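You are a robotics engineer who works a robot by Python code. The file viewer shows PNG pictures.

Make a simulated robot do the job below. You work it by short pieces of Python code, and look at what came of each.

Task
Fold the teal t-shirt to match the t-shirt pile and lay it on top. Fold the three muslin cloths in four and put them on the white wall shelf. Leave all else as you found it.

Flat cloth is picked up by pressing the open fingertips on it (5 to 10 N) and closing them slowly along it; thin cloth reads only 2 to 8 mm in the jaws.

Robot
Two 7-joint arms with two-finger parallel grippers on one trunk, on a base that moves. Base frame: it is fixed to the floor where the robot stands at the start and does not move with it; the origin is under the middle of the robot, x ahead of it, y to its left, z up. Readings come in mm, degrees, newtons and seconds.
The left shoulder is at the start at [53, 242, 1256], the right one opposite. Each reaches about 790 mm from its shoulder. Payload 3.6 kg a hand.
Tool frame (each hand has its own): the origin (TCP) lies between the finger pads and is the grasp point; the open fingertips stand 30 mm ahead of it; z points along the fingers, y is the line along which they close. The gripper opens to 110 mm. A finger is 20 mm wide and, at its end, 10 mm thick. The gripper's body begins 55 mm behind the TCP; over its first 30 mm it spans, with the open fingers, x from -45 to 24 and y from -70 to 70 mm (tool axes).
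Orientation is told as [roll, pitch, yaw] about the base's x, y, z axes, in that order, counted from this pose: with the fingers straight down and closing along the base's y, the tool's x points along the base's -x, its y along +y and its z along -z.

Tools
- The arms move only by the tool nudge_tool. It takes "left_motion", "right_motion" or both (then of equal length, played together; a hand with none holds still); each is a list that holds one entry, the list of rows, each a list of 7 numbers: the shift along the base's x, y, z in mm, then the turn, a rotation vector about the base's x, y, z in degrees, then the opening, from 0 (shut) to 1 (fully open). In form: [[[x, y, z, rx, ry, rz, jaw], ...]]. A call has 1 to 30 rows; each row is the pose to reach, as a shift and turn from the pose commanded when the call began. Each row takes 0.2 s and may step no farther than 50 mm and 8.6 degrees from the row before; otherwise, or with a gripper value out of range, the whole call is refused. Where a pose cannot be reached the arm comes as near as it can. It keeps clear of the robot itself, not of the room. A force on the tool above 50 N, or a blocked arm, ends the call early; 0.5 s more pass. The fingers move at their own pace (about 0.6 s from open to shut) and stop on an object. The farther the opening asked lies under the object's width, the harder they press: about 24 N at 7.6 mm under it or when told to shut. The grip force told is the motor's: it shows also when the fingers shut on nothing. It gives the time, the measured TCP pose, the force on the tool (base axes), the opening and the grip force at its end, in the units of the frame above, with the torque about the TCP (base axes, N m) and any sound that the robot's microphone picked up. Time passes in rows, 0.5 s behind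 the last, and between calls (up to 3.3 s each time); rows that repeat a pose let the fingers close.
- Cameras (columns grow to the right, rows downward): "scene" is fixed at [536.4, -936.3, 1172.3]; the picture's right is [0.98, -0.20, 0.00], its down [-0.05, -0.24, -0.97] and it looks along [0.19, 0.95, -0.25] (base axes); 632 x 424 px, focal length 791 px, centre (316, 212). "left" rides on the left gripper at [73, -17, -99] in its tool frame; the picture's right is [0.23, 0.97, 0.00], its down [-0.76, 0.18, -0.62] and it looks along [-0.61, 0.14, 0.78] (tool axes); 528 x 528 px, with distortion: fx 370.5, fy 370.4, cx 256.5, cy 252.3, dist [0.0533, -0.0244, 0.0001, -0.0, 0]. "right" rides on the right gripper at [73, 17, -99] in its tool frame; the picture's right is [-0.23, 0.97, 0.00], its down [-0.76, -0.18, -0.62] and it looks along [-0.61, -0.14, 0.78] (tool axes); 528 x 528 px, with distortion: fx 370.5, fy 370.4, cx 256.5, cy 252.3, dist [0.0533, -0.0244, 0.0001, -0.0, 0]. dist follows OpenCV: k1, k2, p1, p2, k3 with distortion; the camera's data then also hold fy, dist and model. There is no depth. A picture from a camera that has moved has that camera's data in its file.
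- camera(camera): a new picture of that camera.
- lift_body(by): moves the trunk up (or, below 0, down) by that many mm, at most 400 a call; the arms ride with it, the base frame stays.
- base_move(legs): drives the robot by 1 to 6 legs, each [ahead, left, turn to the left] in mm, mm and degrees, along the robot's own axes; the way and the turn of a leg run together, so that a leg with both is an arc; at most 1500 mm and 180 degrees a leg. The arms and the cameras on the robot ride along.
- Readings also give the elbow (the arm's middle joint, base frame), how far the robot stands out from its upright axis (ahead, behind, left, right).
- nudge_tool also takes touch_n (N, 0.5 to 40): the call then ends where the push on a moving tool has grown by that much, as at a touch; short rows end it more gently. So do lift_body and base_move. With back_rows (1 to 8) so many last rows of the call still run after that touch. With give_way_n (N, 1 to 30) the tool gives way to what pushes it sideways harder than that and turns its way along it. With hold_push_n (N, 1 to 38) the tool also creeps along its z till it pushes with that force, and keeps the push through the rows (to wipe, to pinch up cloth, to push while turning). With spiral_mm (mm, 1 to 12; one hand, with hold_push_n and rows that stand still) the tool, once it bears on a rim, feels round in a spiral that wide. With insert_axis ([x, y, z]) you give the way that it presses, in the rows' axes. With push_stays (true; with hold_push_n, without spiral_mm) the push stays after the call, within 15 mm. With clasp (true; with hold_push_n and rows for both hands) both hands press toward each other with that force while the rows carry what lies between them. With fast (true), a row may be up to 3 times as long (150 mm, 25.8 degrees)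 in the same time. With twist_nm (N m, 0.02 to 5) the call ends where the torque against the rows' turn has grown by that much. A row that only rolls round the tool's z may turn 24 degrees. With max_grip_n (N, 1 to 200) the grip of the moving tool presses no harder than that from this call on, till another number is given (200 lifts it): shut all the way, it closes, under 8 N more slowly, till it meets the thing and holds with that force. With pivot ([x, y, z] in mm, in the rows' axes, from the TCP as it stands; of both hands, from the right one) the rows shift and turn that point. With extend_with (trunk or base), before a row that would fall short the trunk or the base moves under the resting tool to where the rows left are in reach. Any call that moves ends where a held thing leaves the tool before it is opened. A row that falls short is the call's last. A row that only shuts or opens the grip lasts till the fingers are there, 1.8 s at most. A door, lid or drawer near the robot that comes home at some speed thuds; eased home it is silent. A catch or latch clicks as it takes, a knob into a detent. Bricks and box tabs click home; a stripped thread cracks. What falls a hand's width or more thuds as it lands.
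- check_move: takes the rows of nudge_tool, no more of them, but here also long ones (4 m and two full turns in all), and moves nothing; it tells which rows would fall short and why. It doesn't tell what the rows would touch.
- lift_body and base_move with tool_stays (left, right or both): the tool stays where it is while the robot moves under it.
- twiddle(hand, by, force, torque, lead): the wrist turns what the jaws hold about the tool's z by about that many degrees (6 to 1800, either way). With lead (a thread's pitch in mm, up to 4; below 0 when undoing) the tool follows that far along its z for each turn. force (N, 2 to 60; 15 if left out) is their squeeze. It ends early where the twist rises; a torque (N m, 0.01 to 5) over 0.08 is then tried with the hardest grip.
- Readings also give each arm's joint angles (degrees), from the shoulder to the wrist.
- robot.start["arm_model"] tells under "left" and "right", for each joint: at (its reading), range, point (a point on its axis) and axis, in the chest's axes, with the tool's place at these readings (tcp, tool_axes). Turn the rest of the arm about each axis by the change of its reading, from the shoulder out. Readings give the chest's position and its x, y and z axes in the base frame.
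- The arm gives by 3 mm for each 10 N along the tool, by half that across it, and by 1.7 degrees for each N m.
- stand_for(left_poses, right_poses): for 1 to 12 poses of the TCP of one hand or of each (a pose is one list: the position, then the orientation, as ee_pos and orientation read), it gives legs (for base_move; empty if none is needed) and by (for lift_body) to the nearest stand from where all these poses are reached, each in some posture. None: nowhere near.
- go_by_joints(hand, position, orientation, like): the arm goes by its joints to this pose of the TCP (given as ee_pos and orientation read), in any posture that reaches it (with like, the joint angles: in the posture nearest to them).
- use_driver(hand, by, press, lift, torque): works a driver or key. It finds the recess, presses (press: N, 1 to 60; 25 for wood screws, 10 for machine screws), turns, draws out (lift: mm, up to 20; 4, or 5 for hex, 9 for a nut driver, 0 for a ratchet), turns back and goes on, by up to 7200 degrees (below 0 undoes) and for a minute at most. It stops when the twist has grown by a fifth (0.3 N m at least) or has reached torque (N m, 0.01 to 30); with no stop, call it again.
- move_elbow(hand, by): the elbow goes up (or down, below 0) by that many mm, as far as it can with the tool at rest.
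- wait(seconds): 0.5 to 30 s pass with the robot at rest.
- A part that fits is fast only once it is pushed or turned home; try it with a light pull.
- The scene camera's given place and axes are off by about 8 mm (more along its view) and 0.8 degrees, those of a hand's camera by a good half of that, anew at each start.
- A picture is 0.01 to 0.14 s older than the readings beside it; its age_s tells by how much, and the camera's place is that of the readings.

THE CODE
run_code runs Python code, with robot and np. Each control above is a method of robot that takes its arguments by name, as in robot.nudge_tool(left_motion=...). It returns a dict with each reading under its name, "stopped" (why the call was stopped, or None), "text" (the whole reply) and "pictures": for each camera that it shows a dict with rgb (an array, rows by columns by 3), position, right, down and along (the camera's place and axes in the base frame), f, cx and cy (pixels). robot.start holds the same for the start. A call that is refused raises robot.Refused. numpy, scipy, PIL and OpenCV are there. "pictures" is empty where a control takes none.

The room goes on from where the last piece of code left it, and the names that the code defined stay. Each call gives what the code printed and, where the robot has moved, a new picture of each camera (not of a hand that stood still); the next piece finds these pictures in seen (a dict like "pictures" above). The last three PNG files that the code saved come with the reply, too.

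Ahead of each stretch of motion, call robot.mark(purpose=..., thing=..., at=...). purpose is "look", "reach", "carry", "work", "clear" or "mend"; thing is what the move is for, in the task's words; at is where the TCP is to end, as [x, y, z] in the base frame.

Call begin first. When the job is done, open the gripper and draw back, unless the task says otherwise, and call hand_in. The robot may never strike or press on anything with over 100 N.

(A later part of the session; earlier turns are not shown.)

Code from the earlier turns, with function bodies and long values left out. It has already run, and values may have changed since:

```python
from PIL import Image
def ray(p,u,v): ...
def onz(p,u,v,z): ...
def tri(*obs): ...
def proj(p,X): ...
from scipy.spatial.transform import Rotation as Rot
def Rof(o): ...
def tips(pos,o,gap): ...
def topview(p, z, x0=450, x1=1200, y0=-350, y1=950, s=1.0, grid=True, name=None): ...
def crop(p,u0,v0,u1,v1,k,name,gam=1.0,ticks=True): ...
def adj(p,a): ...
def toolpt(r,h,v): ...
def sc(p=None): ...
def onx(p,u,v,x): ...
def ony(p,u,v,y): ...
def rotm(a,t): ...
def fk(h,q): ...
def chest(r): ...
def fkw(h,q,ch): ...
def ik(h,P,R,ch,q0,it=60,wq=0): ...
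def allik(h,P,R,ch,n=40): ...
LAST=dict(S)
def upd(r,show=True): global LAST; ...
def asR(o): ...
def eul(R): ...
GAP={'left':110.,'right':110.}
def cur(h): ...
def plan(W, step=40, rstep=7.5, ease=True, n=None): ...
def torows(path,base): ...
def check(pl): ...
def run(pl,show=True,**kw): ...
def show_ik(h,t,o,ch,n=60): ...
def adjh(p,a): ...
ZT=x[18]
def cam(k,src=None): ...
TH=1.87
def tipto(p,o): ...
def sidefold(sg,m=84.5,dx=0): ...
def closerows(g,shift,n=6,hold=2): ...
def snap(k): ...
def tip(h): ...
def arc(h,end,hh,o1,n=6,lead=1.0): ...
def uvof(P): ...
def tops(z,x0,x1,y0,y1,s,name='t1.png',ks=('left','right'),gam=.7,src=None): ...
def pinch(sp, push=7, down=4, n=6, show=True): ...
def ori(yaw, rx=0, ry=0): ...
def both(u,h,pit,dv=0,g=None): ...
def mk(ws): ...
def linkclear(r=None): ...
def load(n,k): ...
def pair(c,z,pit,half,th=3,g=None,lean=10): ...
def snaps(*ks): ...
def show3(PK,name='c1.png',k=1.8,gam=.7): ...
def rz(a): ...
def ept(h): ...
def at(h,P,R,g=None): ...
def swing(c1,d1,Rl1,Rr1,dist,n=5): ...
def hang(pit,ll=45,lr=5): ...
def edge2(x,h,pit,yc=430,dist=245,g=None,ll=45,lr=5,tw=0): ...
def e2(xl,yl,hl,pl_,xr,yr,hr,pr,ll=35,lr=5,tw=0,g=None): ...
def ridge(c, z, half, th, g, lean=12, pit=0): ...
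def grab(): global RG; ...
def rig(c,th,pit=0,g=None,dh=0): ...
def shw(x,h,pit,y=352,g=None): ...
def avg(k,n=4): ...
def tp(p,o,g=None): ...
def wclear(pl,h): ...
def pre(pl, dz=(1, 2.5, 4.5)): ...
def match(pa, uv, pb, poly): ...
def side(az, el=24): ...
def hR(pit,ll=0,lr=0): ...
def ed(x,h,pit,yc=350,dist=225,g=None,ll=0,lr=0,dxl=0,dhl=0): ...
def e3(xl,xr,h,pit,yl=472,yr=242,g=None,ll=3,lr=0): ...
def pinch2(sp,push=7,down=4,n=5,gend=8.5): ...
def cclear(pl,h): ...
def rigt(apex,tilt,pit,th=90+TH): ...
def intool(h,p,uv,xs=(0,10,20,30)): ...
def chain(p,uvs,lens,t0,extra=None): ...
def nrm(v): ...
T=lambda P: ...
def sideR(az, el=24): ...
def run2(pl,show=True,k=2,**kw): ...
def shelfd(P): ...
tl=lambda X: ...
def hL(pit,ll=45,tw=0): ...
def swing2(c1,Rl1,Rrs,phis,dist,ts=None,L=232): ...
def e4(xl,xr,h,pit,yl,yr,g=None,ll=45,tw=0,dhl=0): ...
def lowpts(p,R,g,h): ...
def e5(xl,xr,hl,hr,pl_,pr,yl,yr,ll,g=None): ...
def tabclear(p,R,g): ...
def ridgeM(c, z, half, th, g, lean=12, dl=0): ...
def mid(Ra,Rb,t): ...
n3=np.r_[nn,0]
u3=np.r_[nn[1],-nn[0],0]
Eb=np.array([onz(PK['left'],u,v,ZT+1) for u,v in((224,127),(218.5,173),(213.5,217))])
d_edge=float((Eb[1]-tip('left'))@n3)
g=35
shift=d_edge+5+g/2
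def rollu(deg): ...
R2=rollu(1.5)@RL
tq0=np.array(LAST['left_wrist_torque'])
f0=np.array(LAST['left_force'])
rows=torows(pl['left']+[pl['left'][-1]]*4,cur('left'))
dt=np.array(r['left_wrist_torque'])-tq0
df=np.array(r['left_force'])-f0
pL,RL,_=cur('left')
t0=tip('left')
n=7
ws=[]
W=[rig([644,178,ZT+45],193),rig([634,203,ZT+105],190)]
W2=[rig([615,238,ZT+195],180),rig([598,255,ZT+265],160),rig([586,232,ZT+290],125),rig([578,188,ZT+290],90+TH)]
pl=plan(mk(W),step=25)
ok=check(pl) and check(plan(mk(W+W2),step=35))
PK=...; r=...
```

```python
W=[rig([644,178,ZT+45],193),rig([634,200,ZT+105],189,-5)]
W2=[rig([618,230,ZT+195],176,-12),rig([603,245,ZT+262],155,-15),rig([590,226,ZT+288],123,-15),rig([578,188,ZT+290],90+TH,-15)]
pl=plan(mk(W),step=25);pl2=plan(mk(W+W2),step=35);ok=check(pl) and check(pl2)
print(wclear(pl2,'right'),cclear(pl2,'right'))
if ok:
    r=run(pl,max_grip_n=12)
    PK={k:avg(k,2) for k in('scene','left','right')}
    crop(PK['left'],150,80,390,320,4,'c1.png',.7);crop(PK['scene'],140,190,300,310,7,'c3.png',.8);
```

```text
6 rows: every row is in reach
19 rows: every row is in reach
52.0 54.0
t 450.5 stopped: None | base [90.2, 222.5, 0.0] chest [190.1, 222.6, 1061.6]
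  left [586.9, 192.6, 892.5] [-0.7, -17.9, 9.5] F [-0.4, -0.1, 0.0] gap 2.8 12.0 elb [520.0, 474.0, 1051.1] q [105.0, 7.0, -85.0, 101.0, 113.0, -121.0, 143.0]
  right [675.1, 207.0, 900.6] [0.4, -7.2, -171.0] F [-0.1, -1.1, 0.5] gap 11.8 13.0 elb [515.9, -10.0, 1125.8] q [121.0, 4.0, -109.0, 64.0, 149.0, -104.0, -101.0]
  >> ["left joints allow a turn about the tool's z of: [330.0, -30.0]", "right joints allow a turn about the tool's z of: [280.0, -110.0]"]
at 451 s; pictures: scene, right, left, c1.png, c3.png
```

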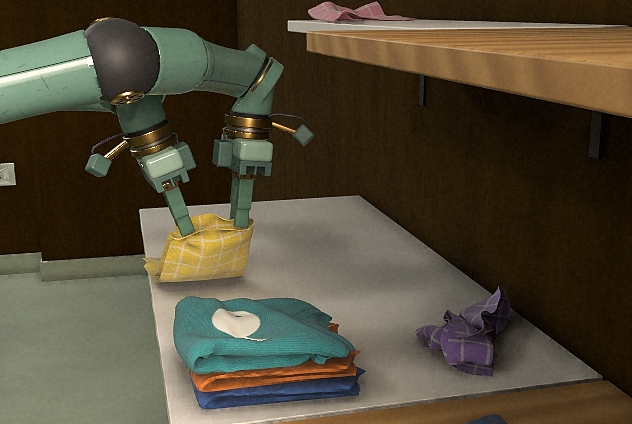

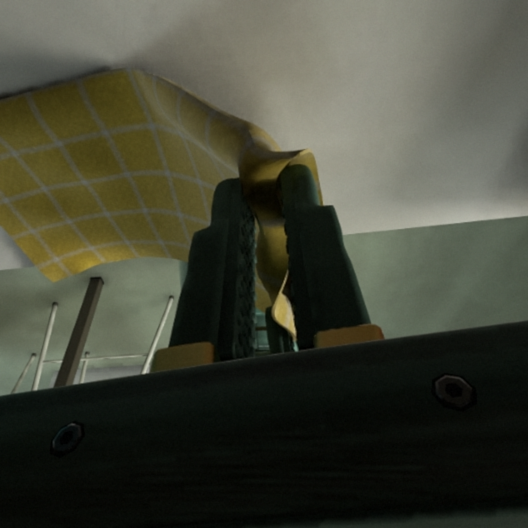

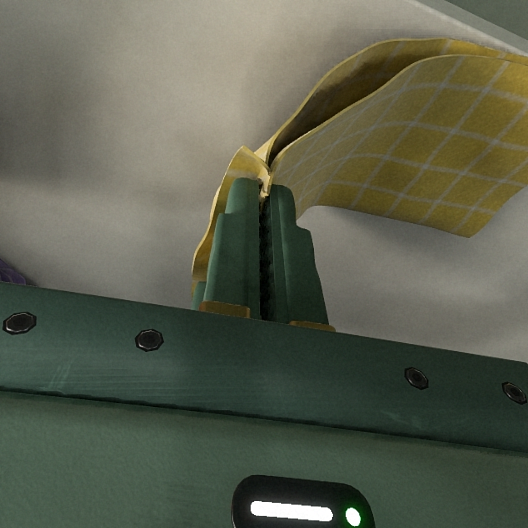

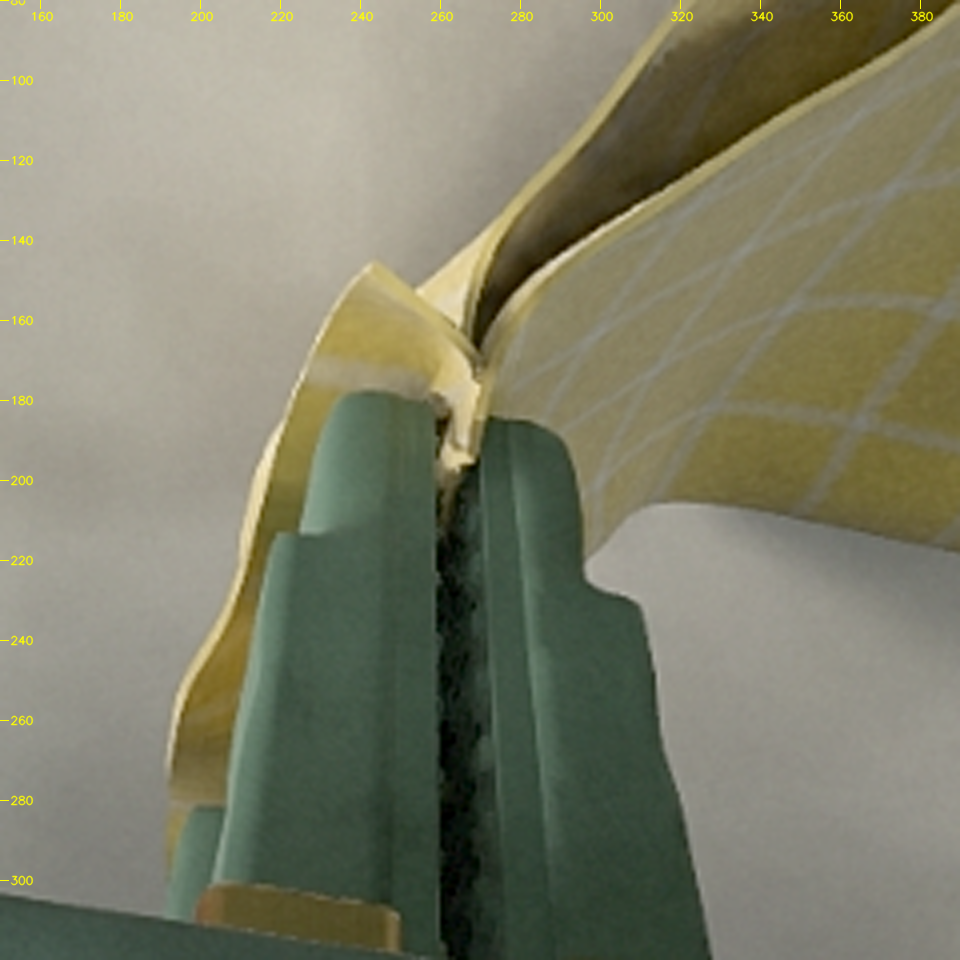

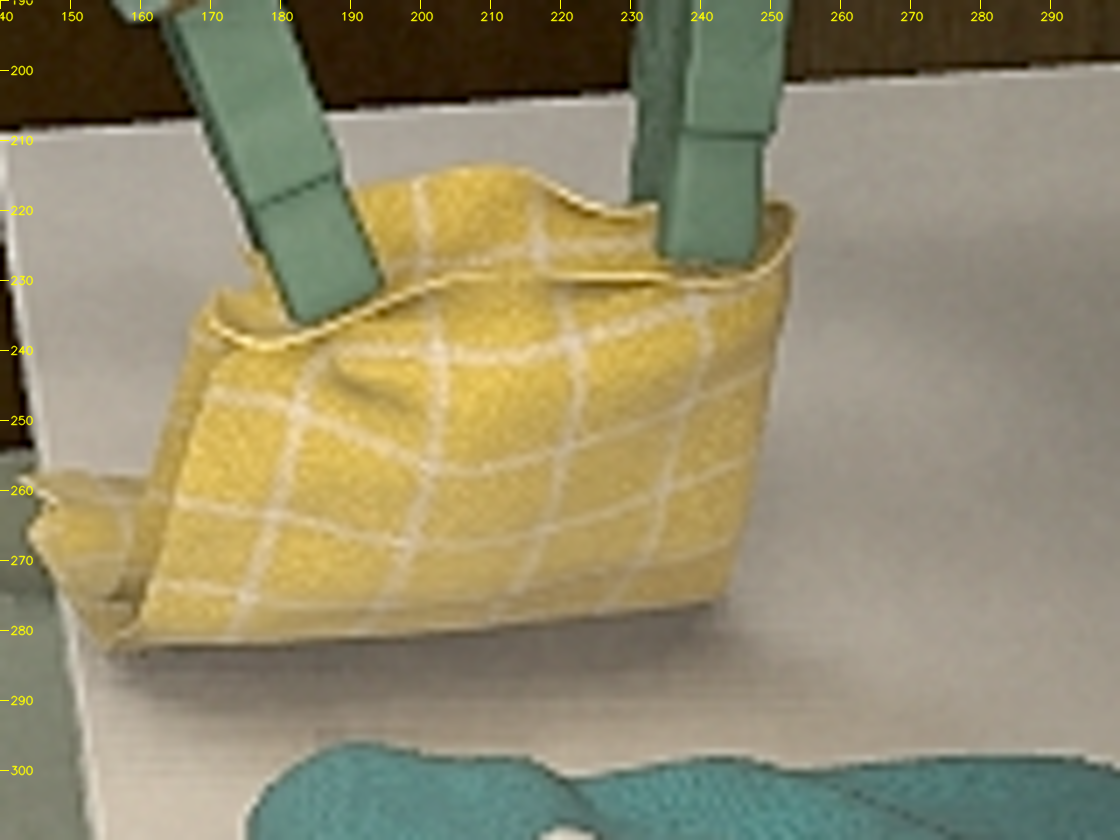

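```python
pl=plan(mk(W2),step=28)
robot.mark(purpose='carry',thing='yellow muslin cloth',at=[765,150,1380])
if check(pl):
    r=run(pl)
    PK={k:avg(k,2) for k in('scene','left','right')}
    crop(PK['scene'],100,40,300,280,4,'c3.png',.8);
```

```text
17 rows: every row is in reach
t 455.2 stopped: None | base [90.2, 222.5, 0.0] chest [189.9, 222.6, 1062.0]
  left [568.9, 232.7, 1081.7] [15.4, -12.7, -91.8] F [0.1, -0.7, 0.5] gap 2.8 12.2 elb [509.9, 522.0, 1110.0] q [114.0, 15.0, -59.0, 103.0, 141.0, -137.0, 49.0]
  right [572.0, 143.1, 1081.2] [-15.1, -11.5, 95.1] F [-1.3, -1.0, 0.2] gap 2.8 11.4 elb [414.0, -164.0, 1245.0] q [151.0, 33.0, -104.0, 109.0, 144.0, -87.0, 5.0]
  >> ["left joints allow a turn about the tool's z of: [240.0, -180.0]", "right joints allow a turn about the tool's z of: [180.0, -230.0]"]
at 456 s; pictures: scene, right, left, c3.png
```

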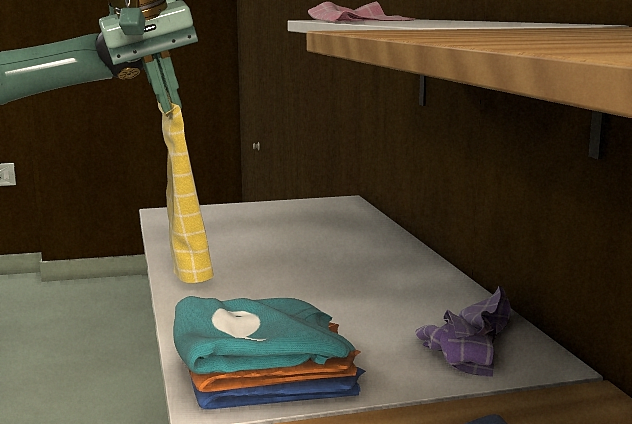

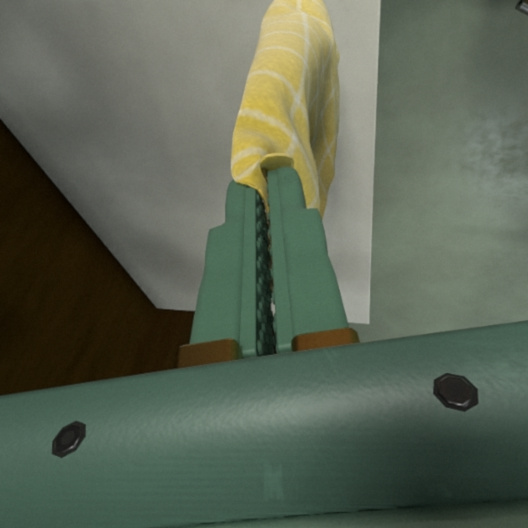

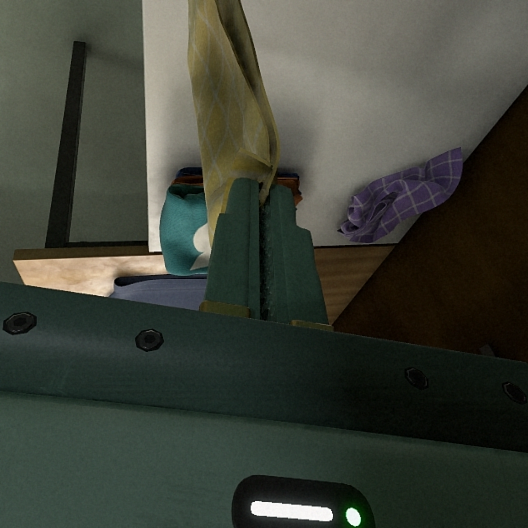

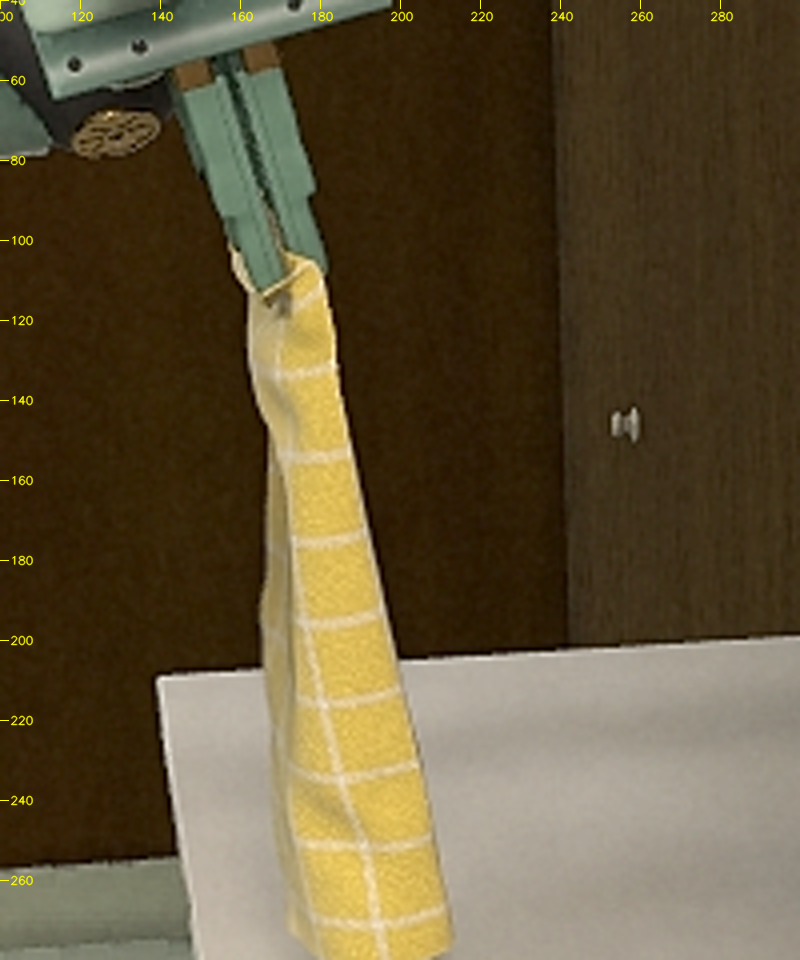

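```python
r=upd(robot.lift_body(by=290))
if not r['stopped']:
    r=upd(robot.base_move(legs=[[188,0,0]]))
    print(tip('left'),tip('right'),linkclear())
    PK={k:avg(k,2) for k in('scene','left','right')}
    crop(PK['scene'],200,0,440,100,5,'c3.png',.8);
```

```text
t 459.8 stopped: None | base [90.2, 222.5, 0.0] chest [103.8, 221.9, 1351.3]
  left [568.8, 232.6, 1371.6] [15.2, -12.6, -91.7] F [0.0, -0.3, 0.5] gap 2.8 11.7 elb [408.0, 525.0, 1459.8] q [112.0, 16.0, -80.0, 84.0, 133.0, -109.0, 16.0]
  right [572.4, 143.3, 1370.5] [-15.5, -11.4, 94.7] F [-1.4, -1.1, 0.6] gap 2.8 11.6 elb [383.0, -140.3, 1479.0] q [119.0, 28.0, -90.0, 91.0, 137.0, -102.0, 4.0]
t 463.2 stopped: None | base [275.9, 220.6, 0.6] chest [291.3, 223.3, 1351.3]
  left [756.5, 234.2, 1371.6] [15.2, -12.6, -91.7] F [0.4, -0.3, 0.6] gap 2.8 11.8 elb [596.0, 527.0, 1460.0] q [112.0, 16.0, -80.0, 84.0, 133.0, -109.0, 16.0]
  right [760.3, 144.3, 1370.7] [-15.1, -11.5, 94.6] F [-1.0, -1.1, 0.1] gap 2.8 11.9 elb [571.0, -138.0, 1480.0] q [119.0, 28.0, -90.0, 90.0, 138.0, -102.0, 3.0]
[ 764.17486051  227.65407981 1343.34672682] [ 767.62685078  150.68269351 1342.31728552] {'left': 212, 'right': 212}
at 464 s; pictures: scene, right, left, c3.png
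```

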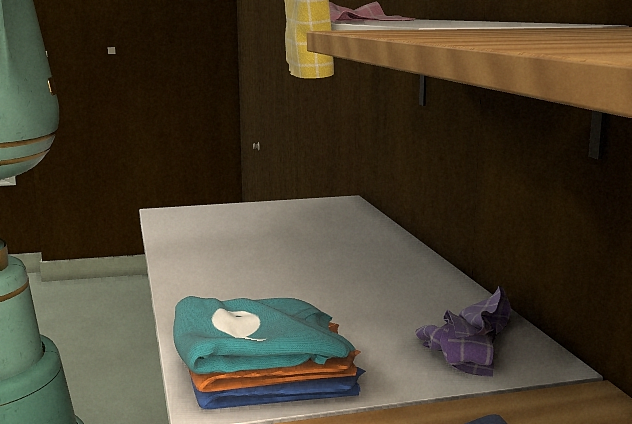

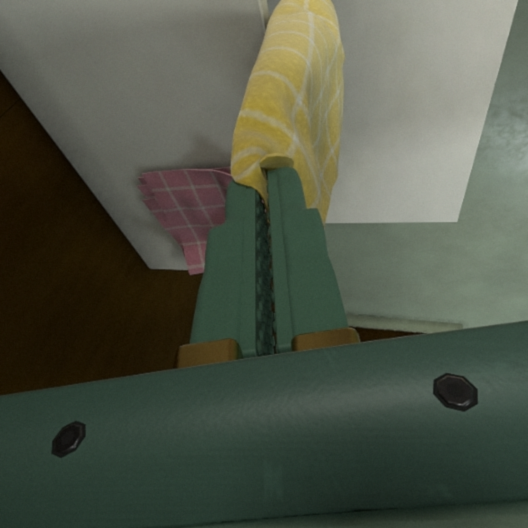

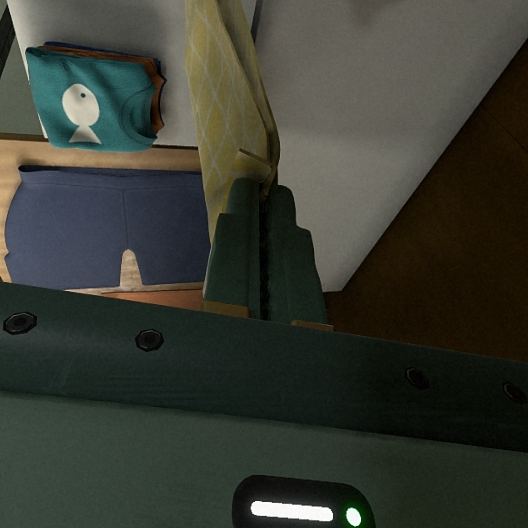

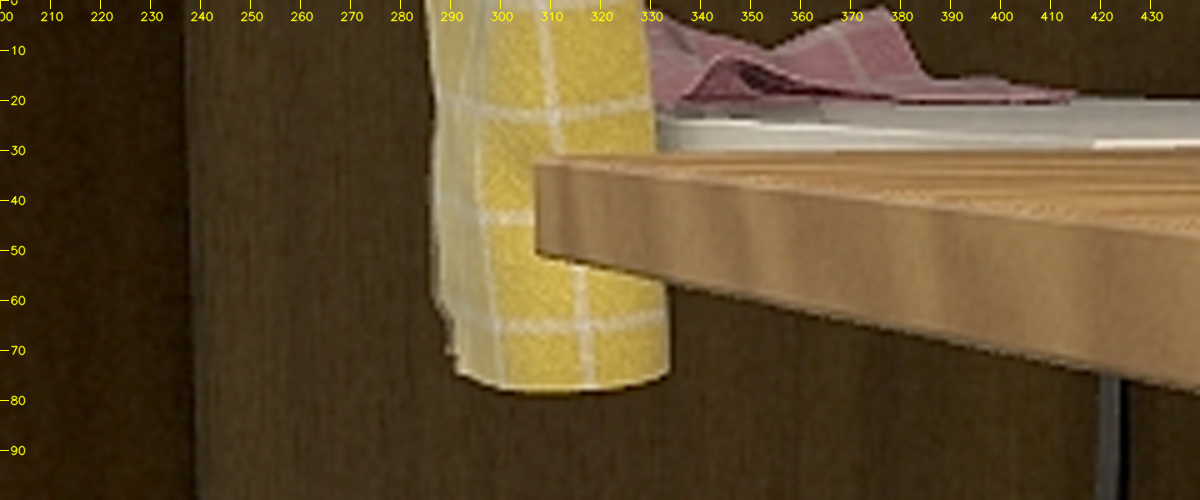

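```python
yc=190
W=[shw(850,158,-24,yc),shw(930,150,-33,yc),shw(985,146,-41,yc)]
Wb=[shw(972,120,-46,yc),shw(935,100,-50,yc),shw(895,66,-53,yc),shw(860,20,-55,yc)]
pl=plan(mk(W),step=26)
if check(pl) and check(plan(mk(W+Wb),step=30)):
    robot.mark(purpose='carry',thing='yellow muslin cloth',at=W[-1][0][0].round().tolist())
    r=run(pl);print(tip('left'),tip('right'),linkclear())
    PK={k:avg(k,2) for k in('scene','left','right')}
    im=np.hstack([topview(PK[k],1166,760,1060,60,320,2.4) for k in('left','right')]);Image.fromarray(im).save('t1.png')
    crop(PK['scene'],280,0,520,70,5,'c3.png',.8);
```

```text
10 rows: every row is in reach
15 rows: every row is in reach
t 467.3 stopped: None | base [275.8, 220.6, 0.6] chest [290.7, 223.4, 1351.2]
  left [964.3, 235.9, 1332.0] [41.6, -9.7, -96.7] F [-0.1, 0.1, 0.5] gap 2.8 12.3 elb [617.1, 441.9, 1398.1] q [100.0, 0.0, -75.0, 44.0, 88.0, -79.0, -26.0]
  right [966.2, 145.2, 1332.0] [-41.3, -8.9, 99.9] F [-1.8, -1.5, 0.0] gap 2.5 11.6 elb [617.1, -61.9, 1406.0] q [102.0, 14.0, -82.0, 54.0, 97.0, -76.0, -32.0]
  >> ["left joints allow a turn about the tool's z of: [140.0, -200.0]", "right joints allow a turn about the tool's z of: [210.0, -140.0]"]
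[ 983.64075932  229.82211023 1309.88678484] [ 985.10572281  152.03913416 1309.73343563] {'left': 156, 'right': 156}
at 468 s; pictures: scene, right, left, t1.png, c3.png
```

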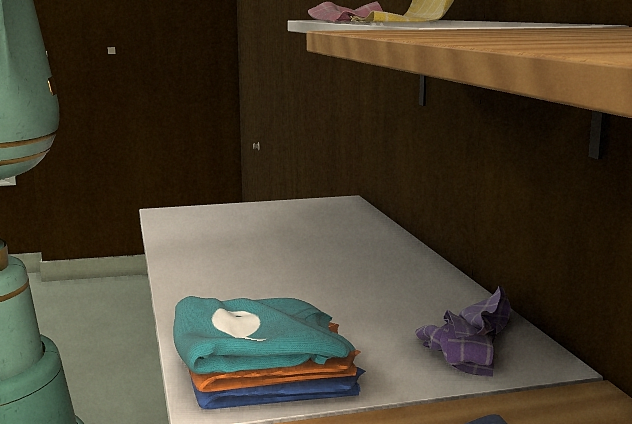

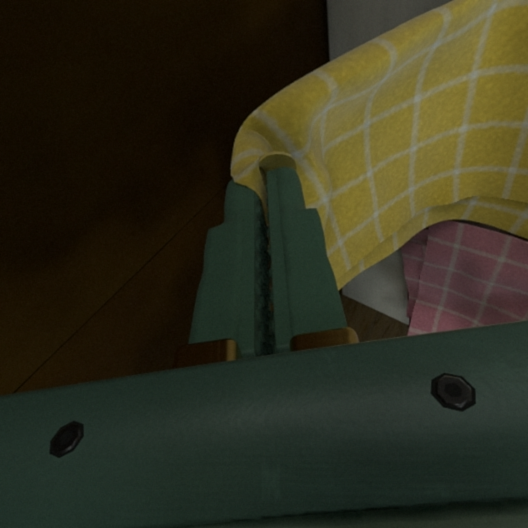

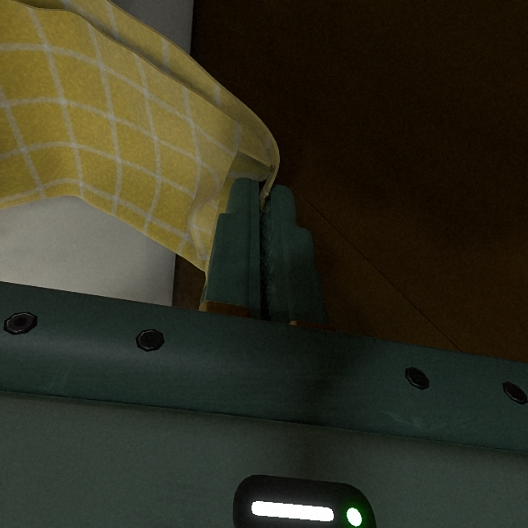

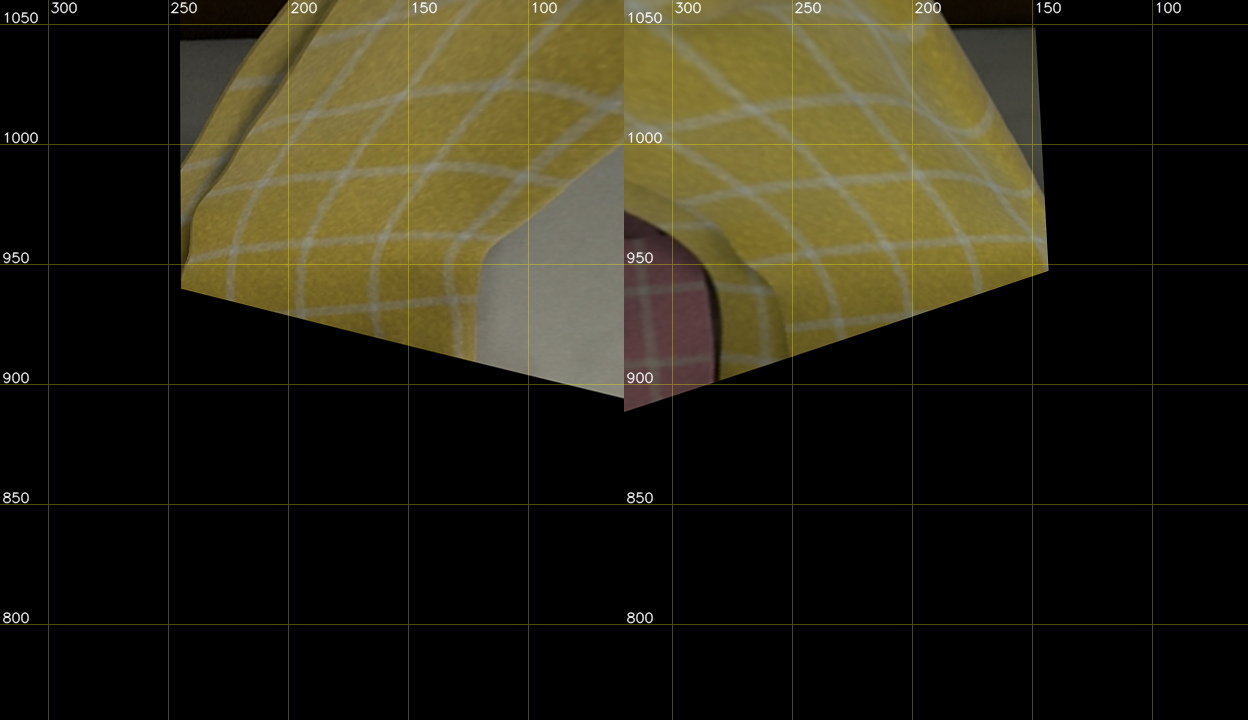

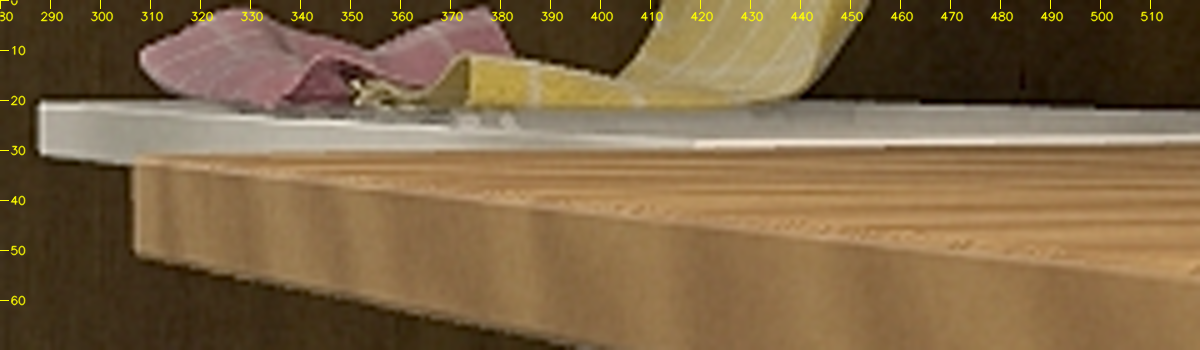

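```python
PS=avg('scene',6);crop(PS,335,0,465,35,10,'c3.png',.8)
for (u,v),y in(((373.5,17),128),((351,18),270),((353,17),250),((386.5,17),128),((407.5,20),128),((440,19),128)): print((u,v),ony(PS,u,v,y).round())
crop(PK['right'],330,0,528,340,3,'c2.png',.6);crop(PK['left'],0,0,300,300,3,'c1.png',.6);print(PK['left']['position'],PK['right']['position'])
```

```text
(373.5, 17) [ 855.  128. 1171.]
(351, 18) [ 861.  270. 1168.]
(353, 17) [ 859.  250. 1170.]
(386.5, 17) [ 873.  128. 1171.]
(407.5, 20) [ 904.  128. 1166.]
(440, 19) [ 951.  128. 1168.]
[ 894.07234296  332.17951467 1383.09803684] [ 911.7800045    58.44870907 1377.72033858]
at 468 s; pictures: c3.png, c2.png, c1.png
```

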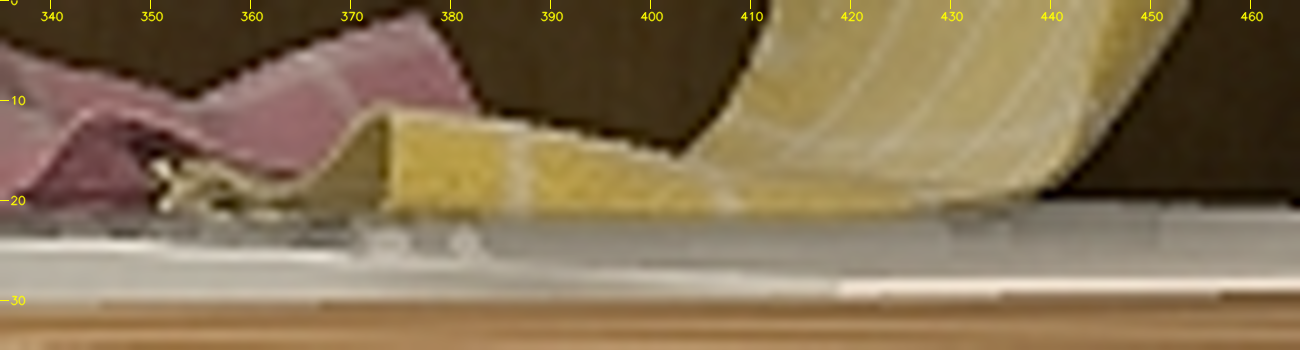

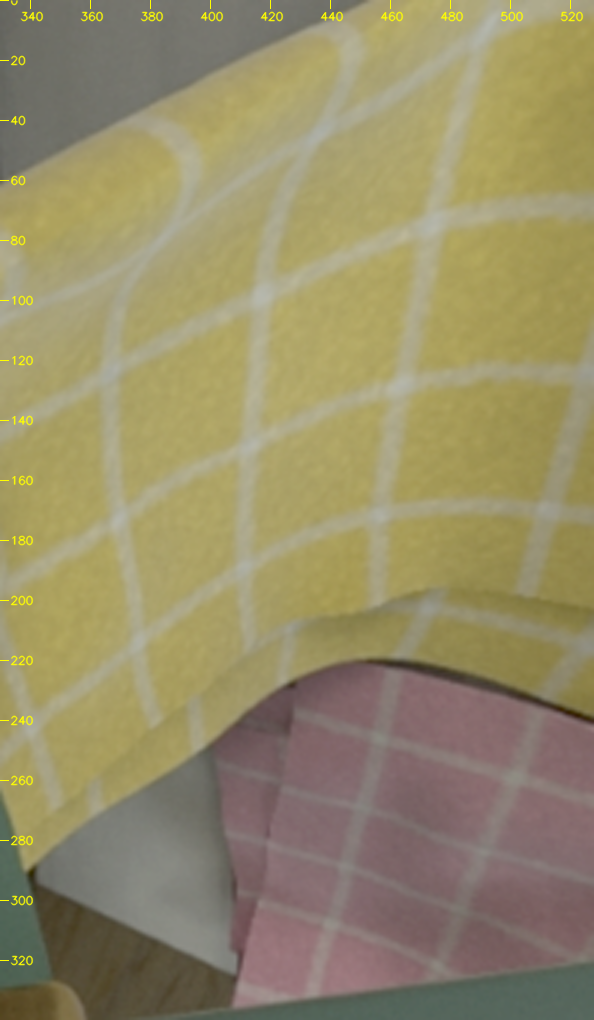

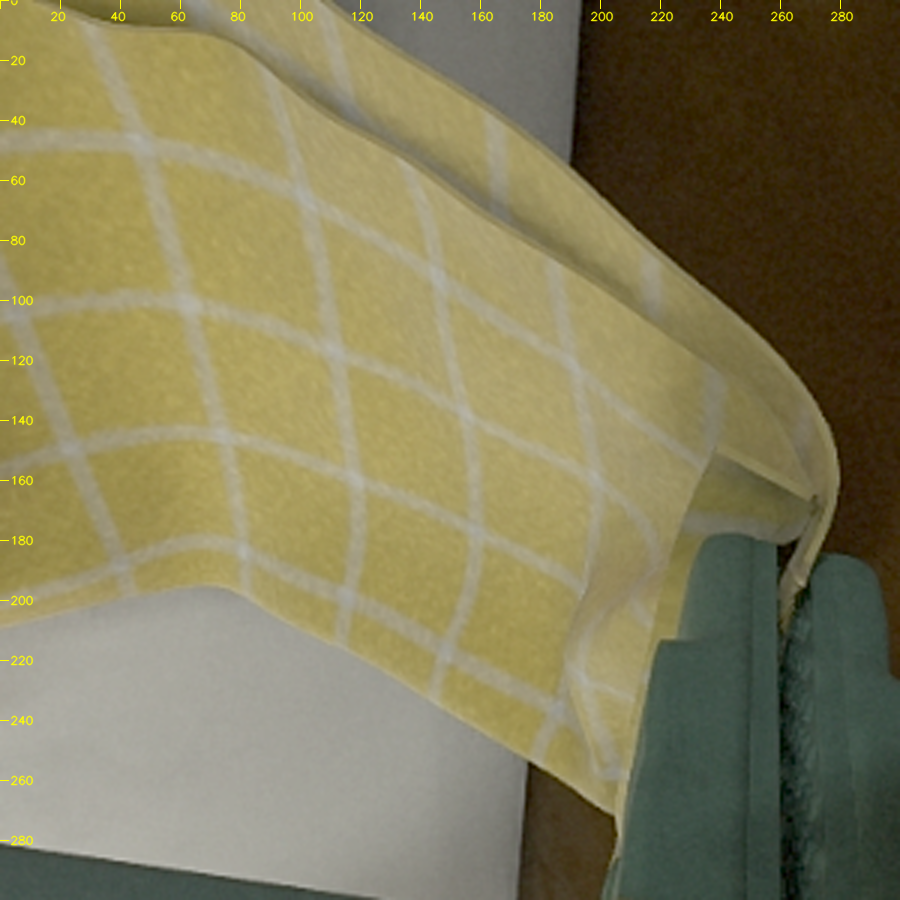

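```python
Wb=[shw(988,121,-46,191),shw(963,106,-50,192),shw(930,86,-53,194),shw(903,62,-55,196)]
pl=plan(mk(Wb),step=17)
if check(pl):
    robot.mark(purpose='work',thing='yellow muslin cloth',at=shw(876,22,-55,196)[0][0].round().tolist())
    r=run(pl);print(tip('left'),tip('right'),linkclear())
    PK={k:avg(k,3) for k in('scene','left','right')}
    im=np.hstack([topview(PK[k],1166,780,1060,60,320,2.4) for k in('left','right')]);Image.fromarray(im).save('t1.png')
    crop(PK['scene'],320,0,490,35,8,'c3.png',.8);
```

```text
10 rows: every row is in reach
t 470.2 stopped: None | base [275.8, 220.6, 0.6] chest [290.6, 223.3, 1351.5]
  left [876.9, 238.0, 1242.9] [55.6, -7.4, -99.1] F [0.0, 0.6, 0.4] gap 2.8 12.5 elb [611.1, 543.0, 1336.8] q [89.0, 19.0, -86.0, 93.0, 59.0, -78.0, 10.0]
  right [880.4, 148.9, 1243.4] [-55.6, -6.9, 101.6] F [-1.3, -1.7, 0.0] gap 2.5 11.7 elb [594.9, -152.0, 1360.0] q [94.0, 31.0, -93.0, 99.0, 60.0, -68.0, 5.0]
  >> ["left joints allow a turn about the tool's z of: [220.0, -210.0]", "right joints allow a turn about the tool's z of: [230.0, -210.0]"]
[ 900.99660141  231.92956658 1226.09215545] [ 904.23838787  155.87197482 1226.57374578] {'left': 56, 'right': 57}
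at 470 s; pictures: scene, right, left, t1.png, c3.png
```

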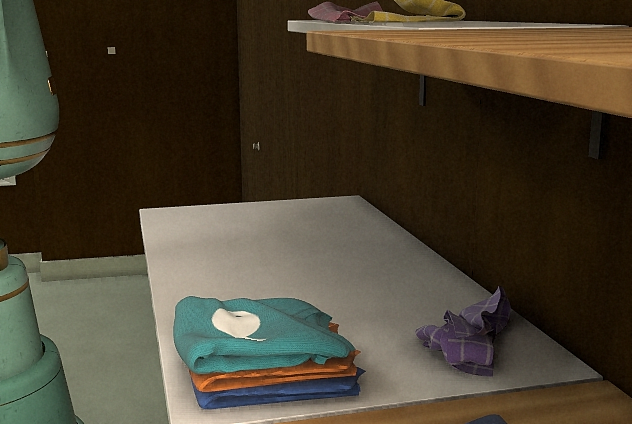

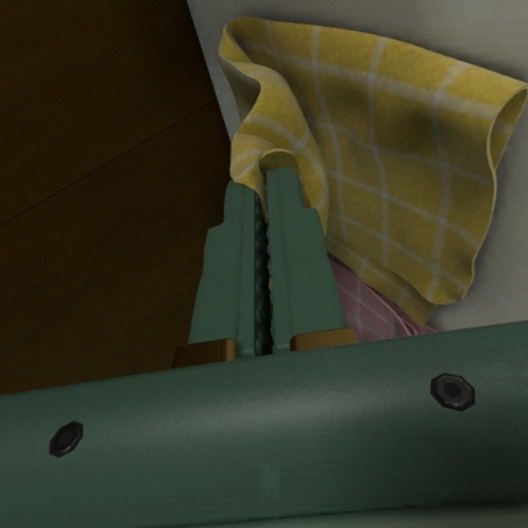

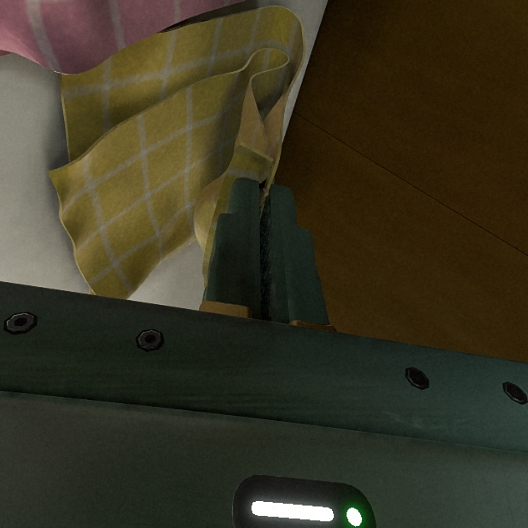

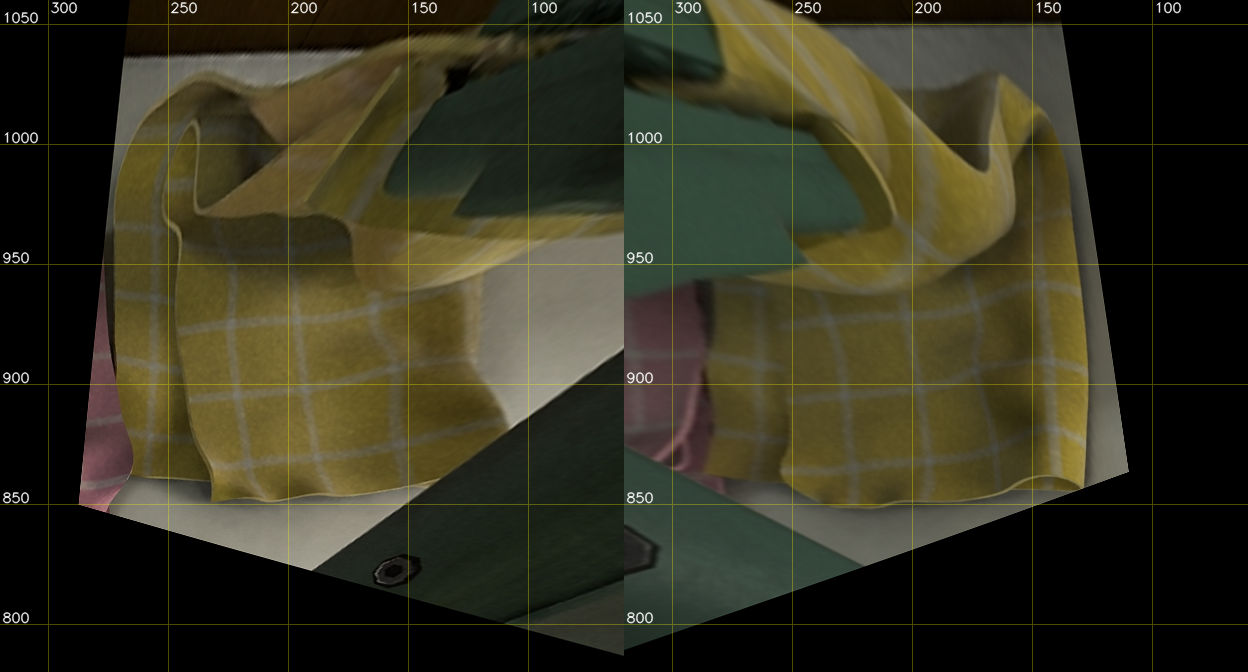

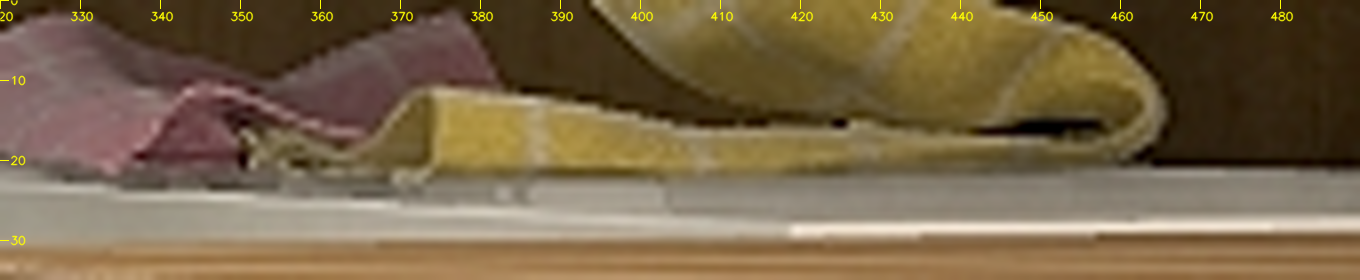

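```python
Wc=[rig([888,198,1164+40],88,-55),rig([880,199,1164+22],86,-55)]
pl=plan(mk(Wc),step=14)
print([np.round(np.min([lowpts(p,R,18,h) for p,R,g in pl[h]],0)-1164,1) for h in pl])
B=[[x,y,z] for x in(-45,24) for y in(-70,70) for z in(-55,-85)]
print([shelfd(pl[h][-1][0]+np.array(B)@pl[h][-1][1].T).min().round() for h in pl])
if check(pl):
    r=run(pl);print(tip('left'),tip('right'),linkclear())
    PK={k:avg(k,3) for k in('scene','left','right')}
    im=np.hstack([topview(PK[k],1170,780,1060,60,320,2.4) for k in('left','right')]);Image.fromarray(im).save('t1.png')
    crop(PK['scene'],320,0,490,35,8,'c3.png',.8);
```

```text
[array([16.2,  9.3]), array([3.1, 1.3])]
[np.float64(22.0), np.float64(26.0)]
6 rows: every row is in reach
t 471.9 stopped: None | base [275.8, 220.6, 0.6] chest [290.8, 223.7, 1350.6]
  left [857.1, 244.3, 1207.0] [55.0, -2.8, -101.9] F [0.2, 0.2, 0.4] gap 2.8 12.0 elb [607.9, 554.0, 1325.0] q [88.0, 21.0, -90.0, 98.0, 56.0, -79.0, 10.0]
  right [855.0, 154.0, 1199.4] [-56.5, -11.7, 98.4] F [-1.4, -2.1, 0.0] gap 2.5 11.3 elb [590.9, -158.0, 1326.1] q [88.0, 32.0, -93.0, 105.0, 50.0, -71.0, 18.0]
  >> ["left joints allow a turn about the tool's z of: [220.0, -220.0]", "right joints allow a turn about the tool's z of: [220.0, -230.0]"]
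[ 880.97309954  238.41011505 1189.81325005] [ 879.25769135  160.97625016 1183.18592142] {'left': 23, 'right': 12}
at 472 s; pictures: scene, right, left, t1.png, c3.png
```

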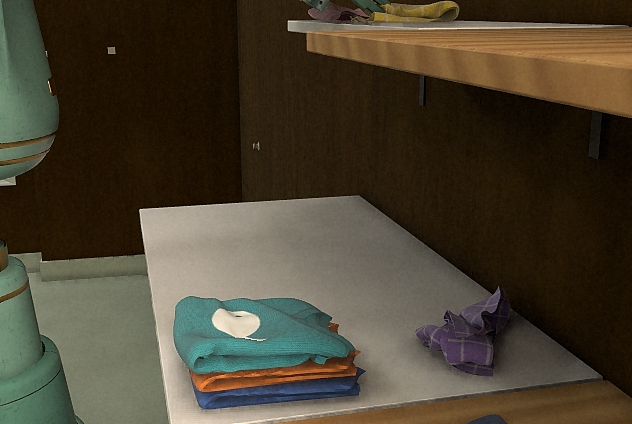

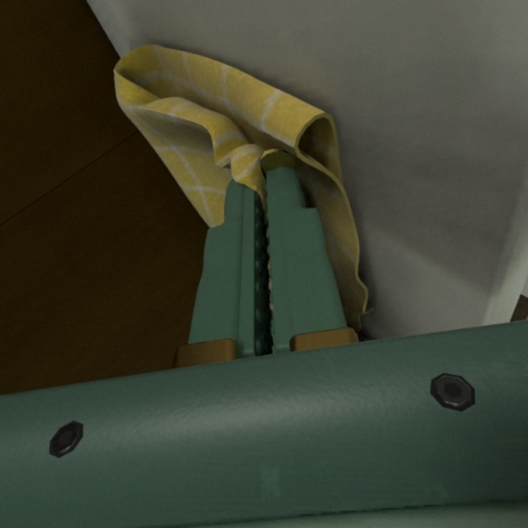

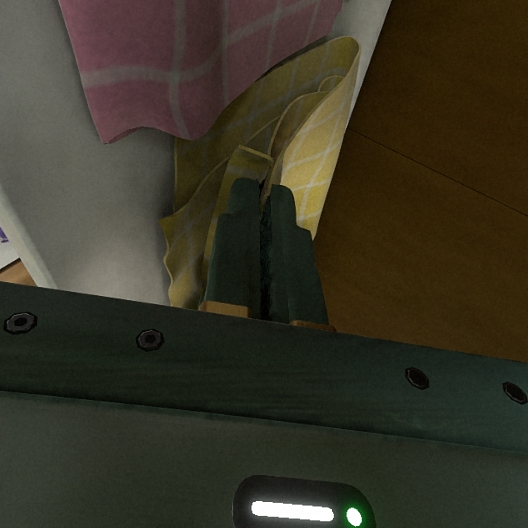

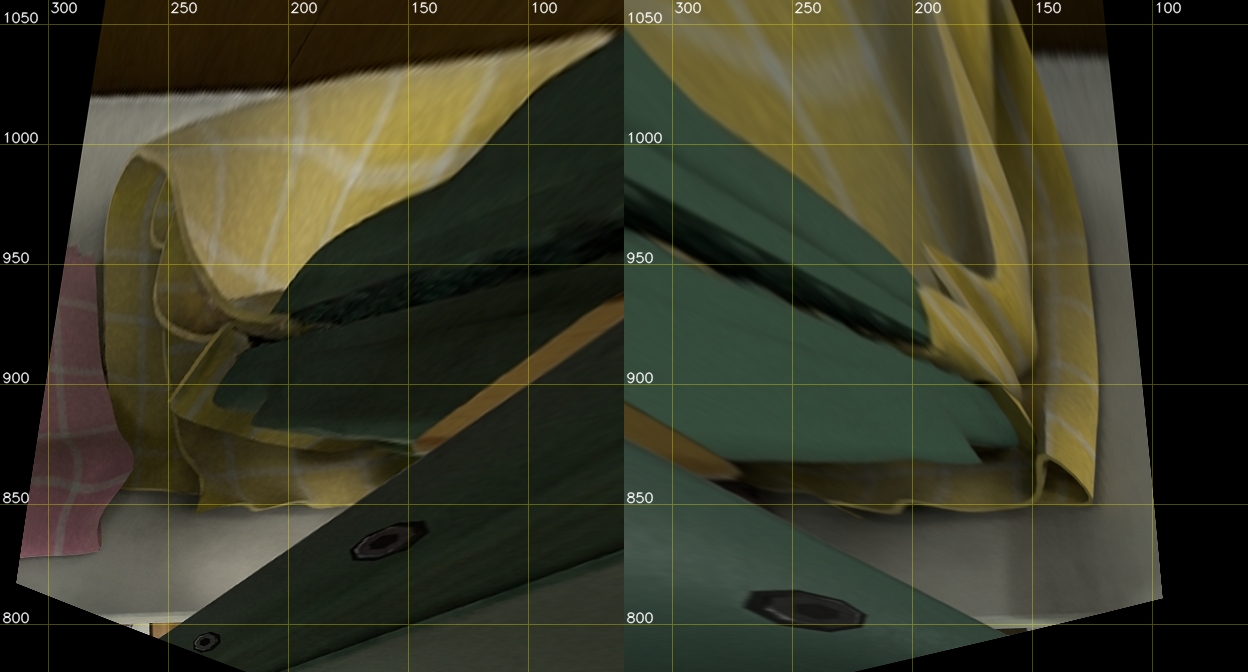

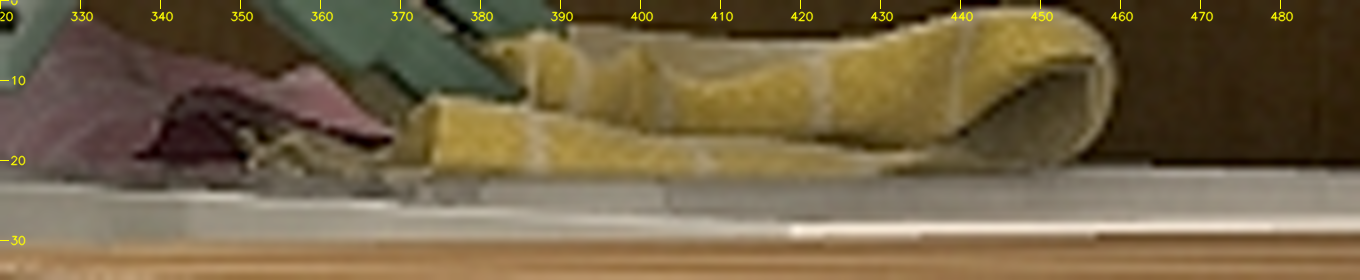

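```python
W={}
for h,sy in(('left',1),('right',-1)):
    p,R,_=cur(h);z=R[:,2]
    W[h]=[(p+[-2,0,4],R,14),(p-18*z+[-4,0,4],R,16),(p-42*z+[-4,0,6],R,18)]
end=rig([815,199,1164+125],90+TH,-22,30,dh=25)
W['left'].append(end[0]);W['right'].append(end[1])
pl=plan({h:w[1:] for h,w in W.items()},step=24,ease=False);pl={h:[W[h][0]]+v for h,v in pl.items()}
pl={h:[(p,R,max(g,14)) for p,R,g in v] for h,v in pl.items()}
if check(pl):
    robot.mark(purpose='clear',thing='yellow muslin cloth',at=end[0][0].round().tolist())
    r=run(pl)
    PK={k:avg(k,3) for k in('scene','left','right')}
    im=np.hstack([topview(PK[k],1172,780,1060,80,460,2.2) for k in('left','right')]);im=((im/255.)**.7*255).astype(np.uint8);Image.fromarray(im).save('t1.png')
    crop(PK['scene'],300,0,490,35,7,'c3.png',.8);
```

```text
8 rows: every row is in reach
t 474.4 stopped: None | base [275.8, 220.6, 0.6] chest [290.9, 223.6, 1350.6]
  left [802.2, 268.7, 1316.4] [22.2, -11.8, -93.3] F [0.1, -0.3, 0.3] gap 30.8 0.0 elb [599.9, 557.0, 1417.9] q [105.0, 22.0, -82.0, 88.0, 117.0, -100.0, 7.0]
  right [806.4, 129.0, 1316.1] [-22.4, -11.5, 96.6] F [-1.5, -1.4, 0.1] gap 30.5 0.0 elb [583.0, -152.1, 1432.9] q [109.0, 31.0, -89.0, 92.0, 120.0, -93.0, -4.0]
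  >> ["left joints allow a turn about the tool's z of: [190.0, -210.0]", "right joints allow a turn about the tool's z of: [210.0, -180.0]"]
at 474 s; pictures: scene, right, left, t1.png, c3.png
```

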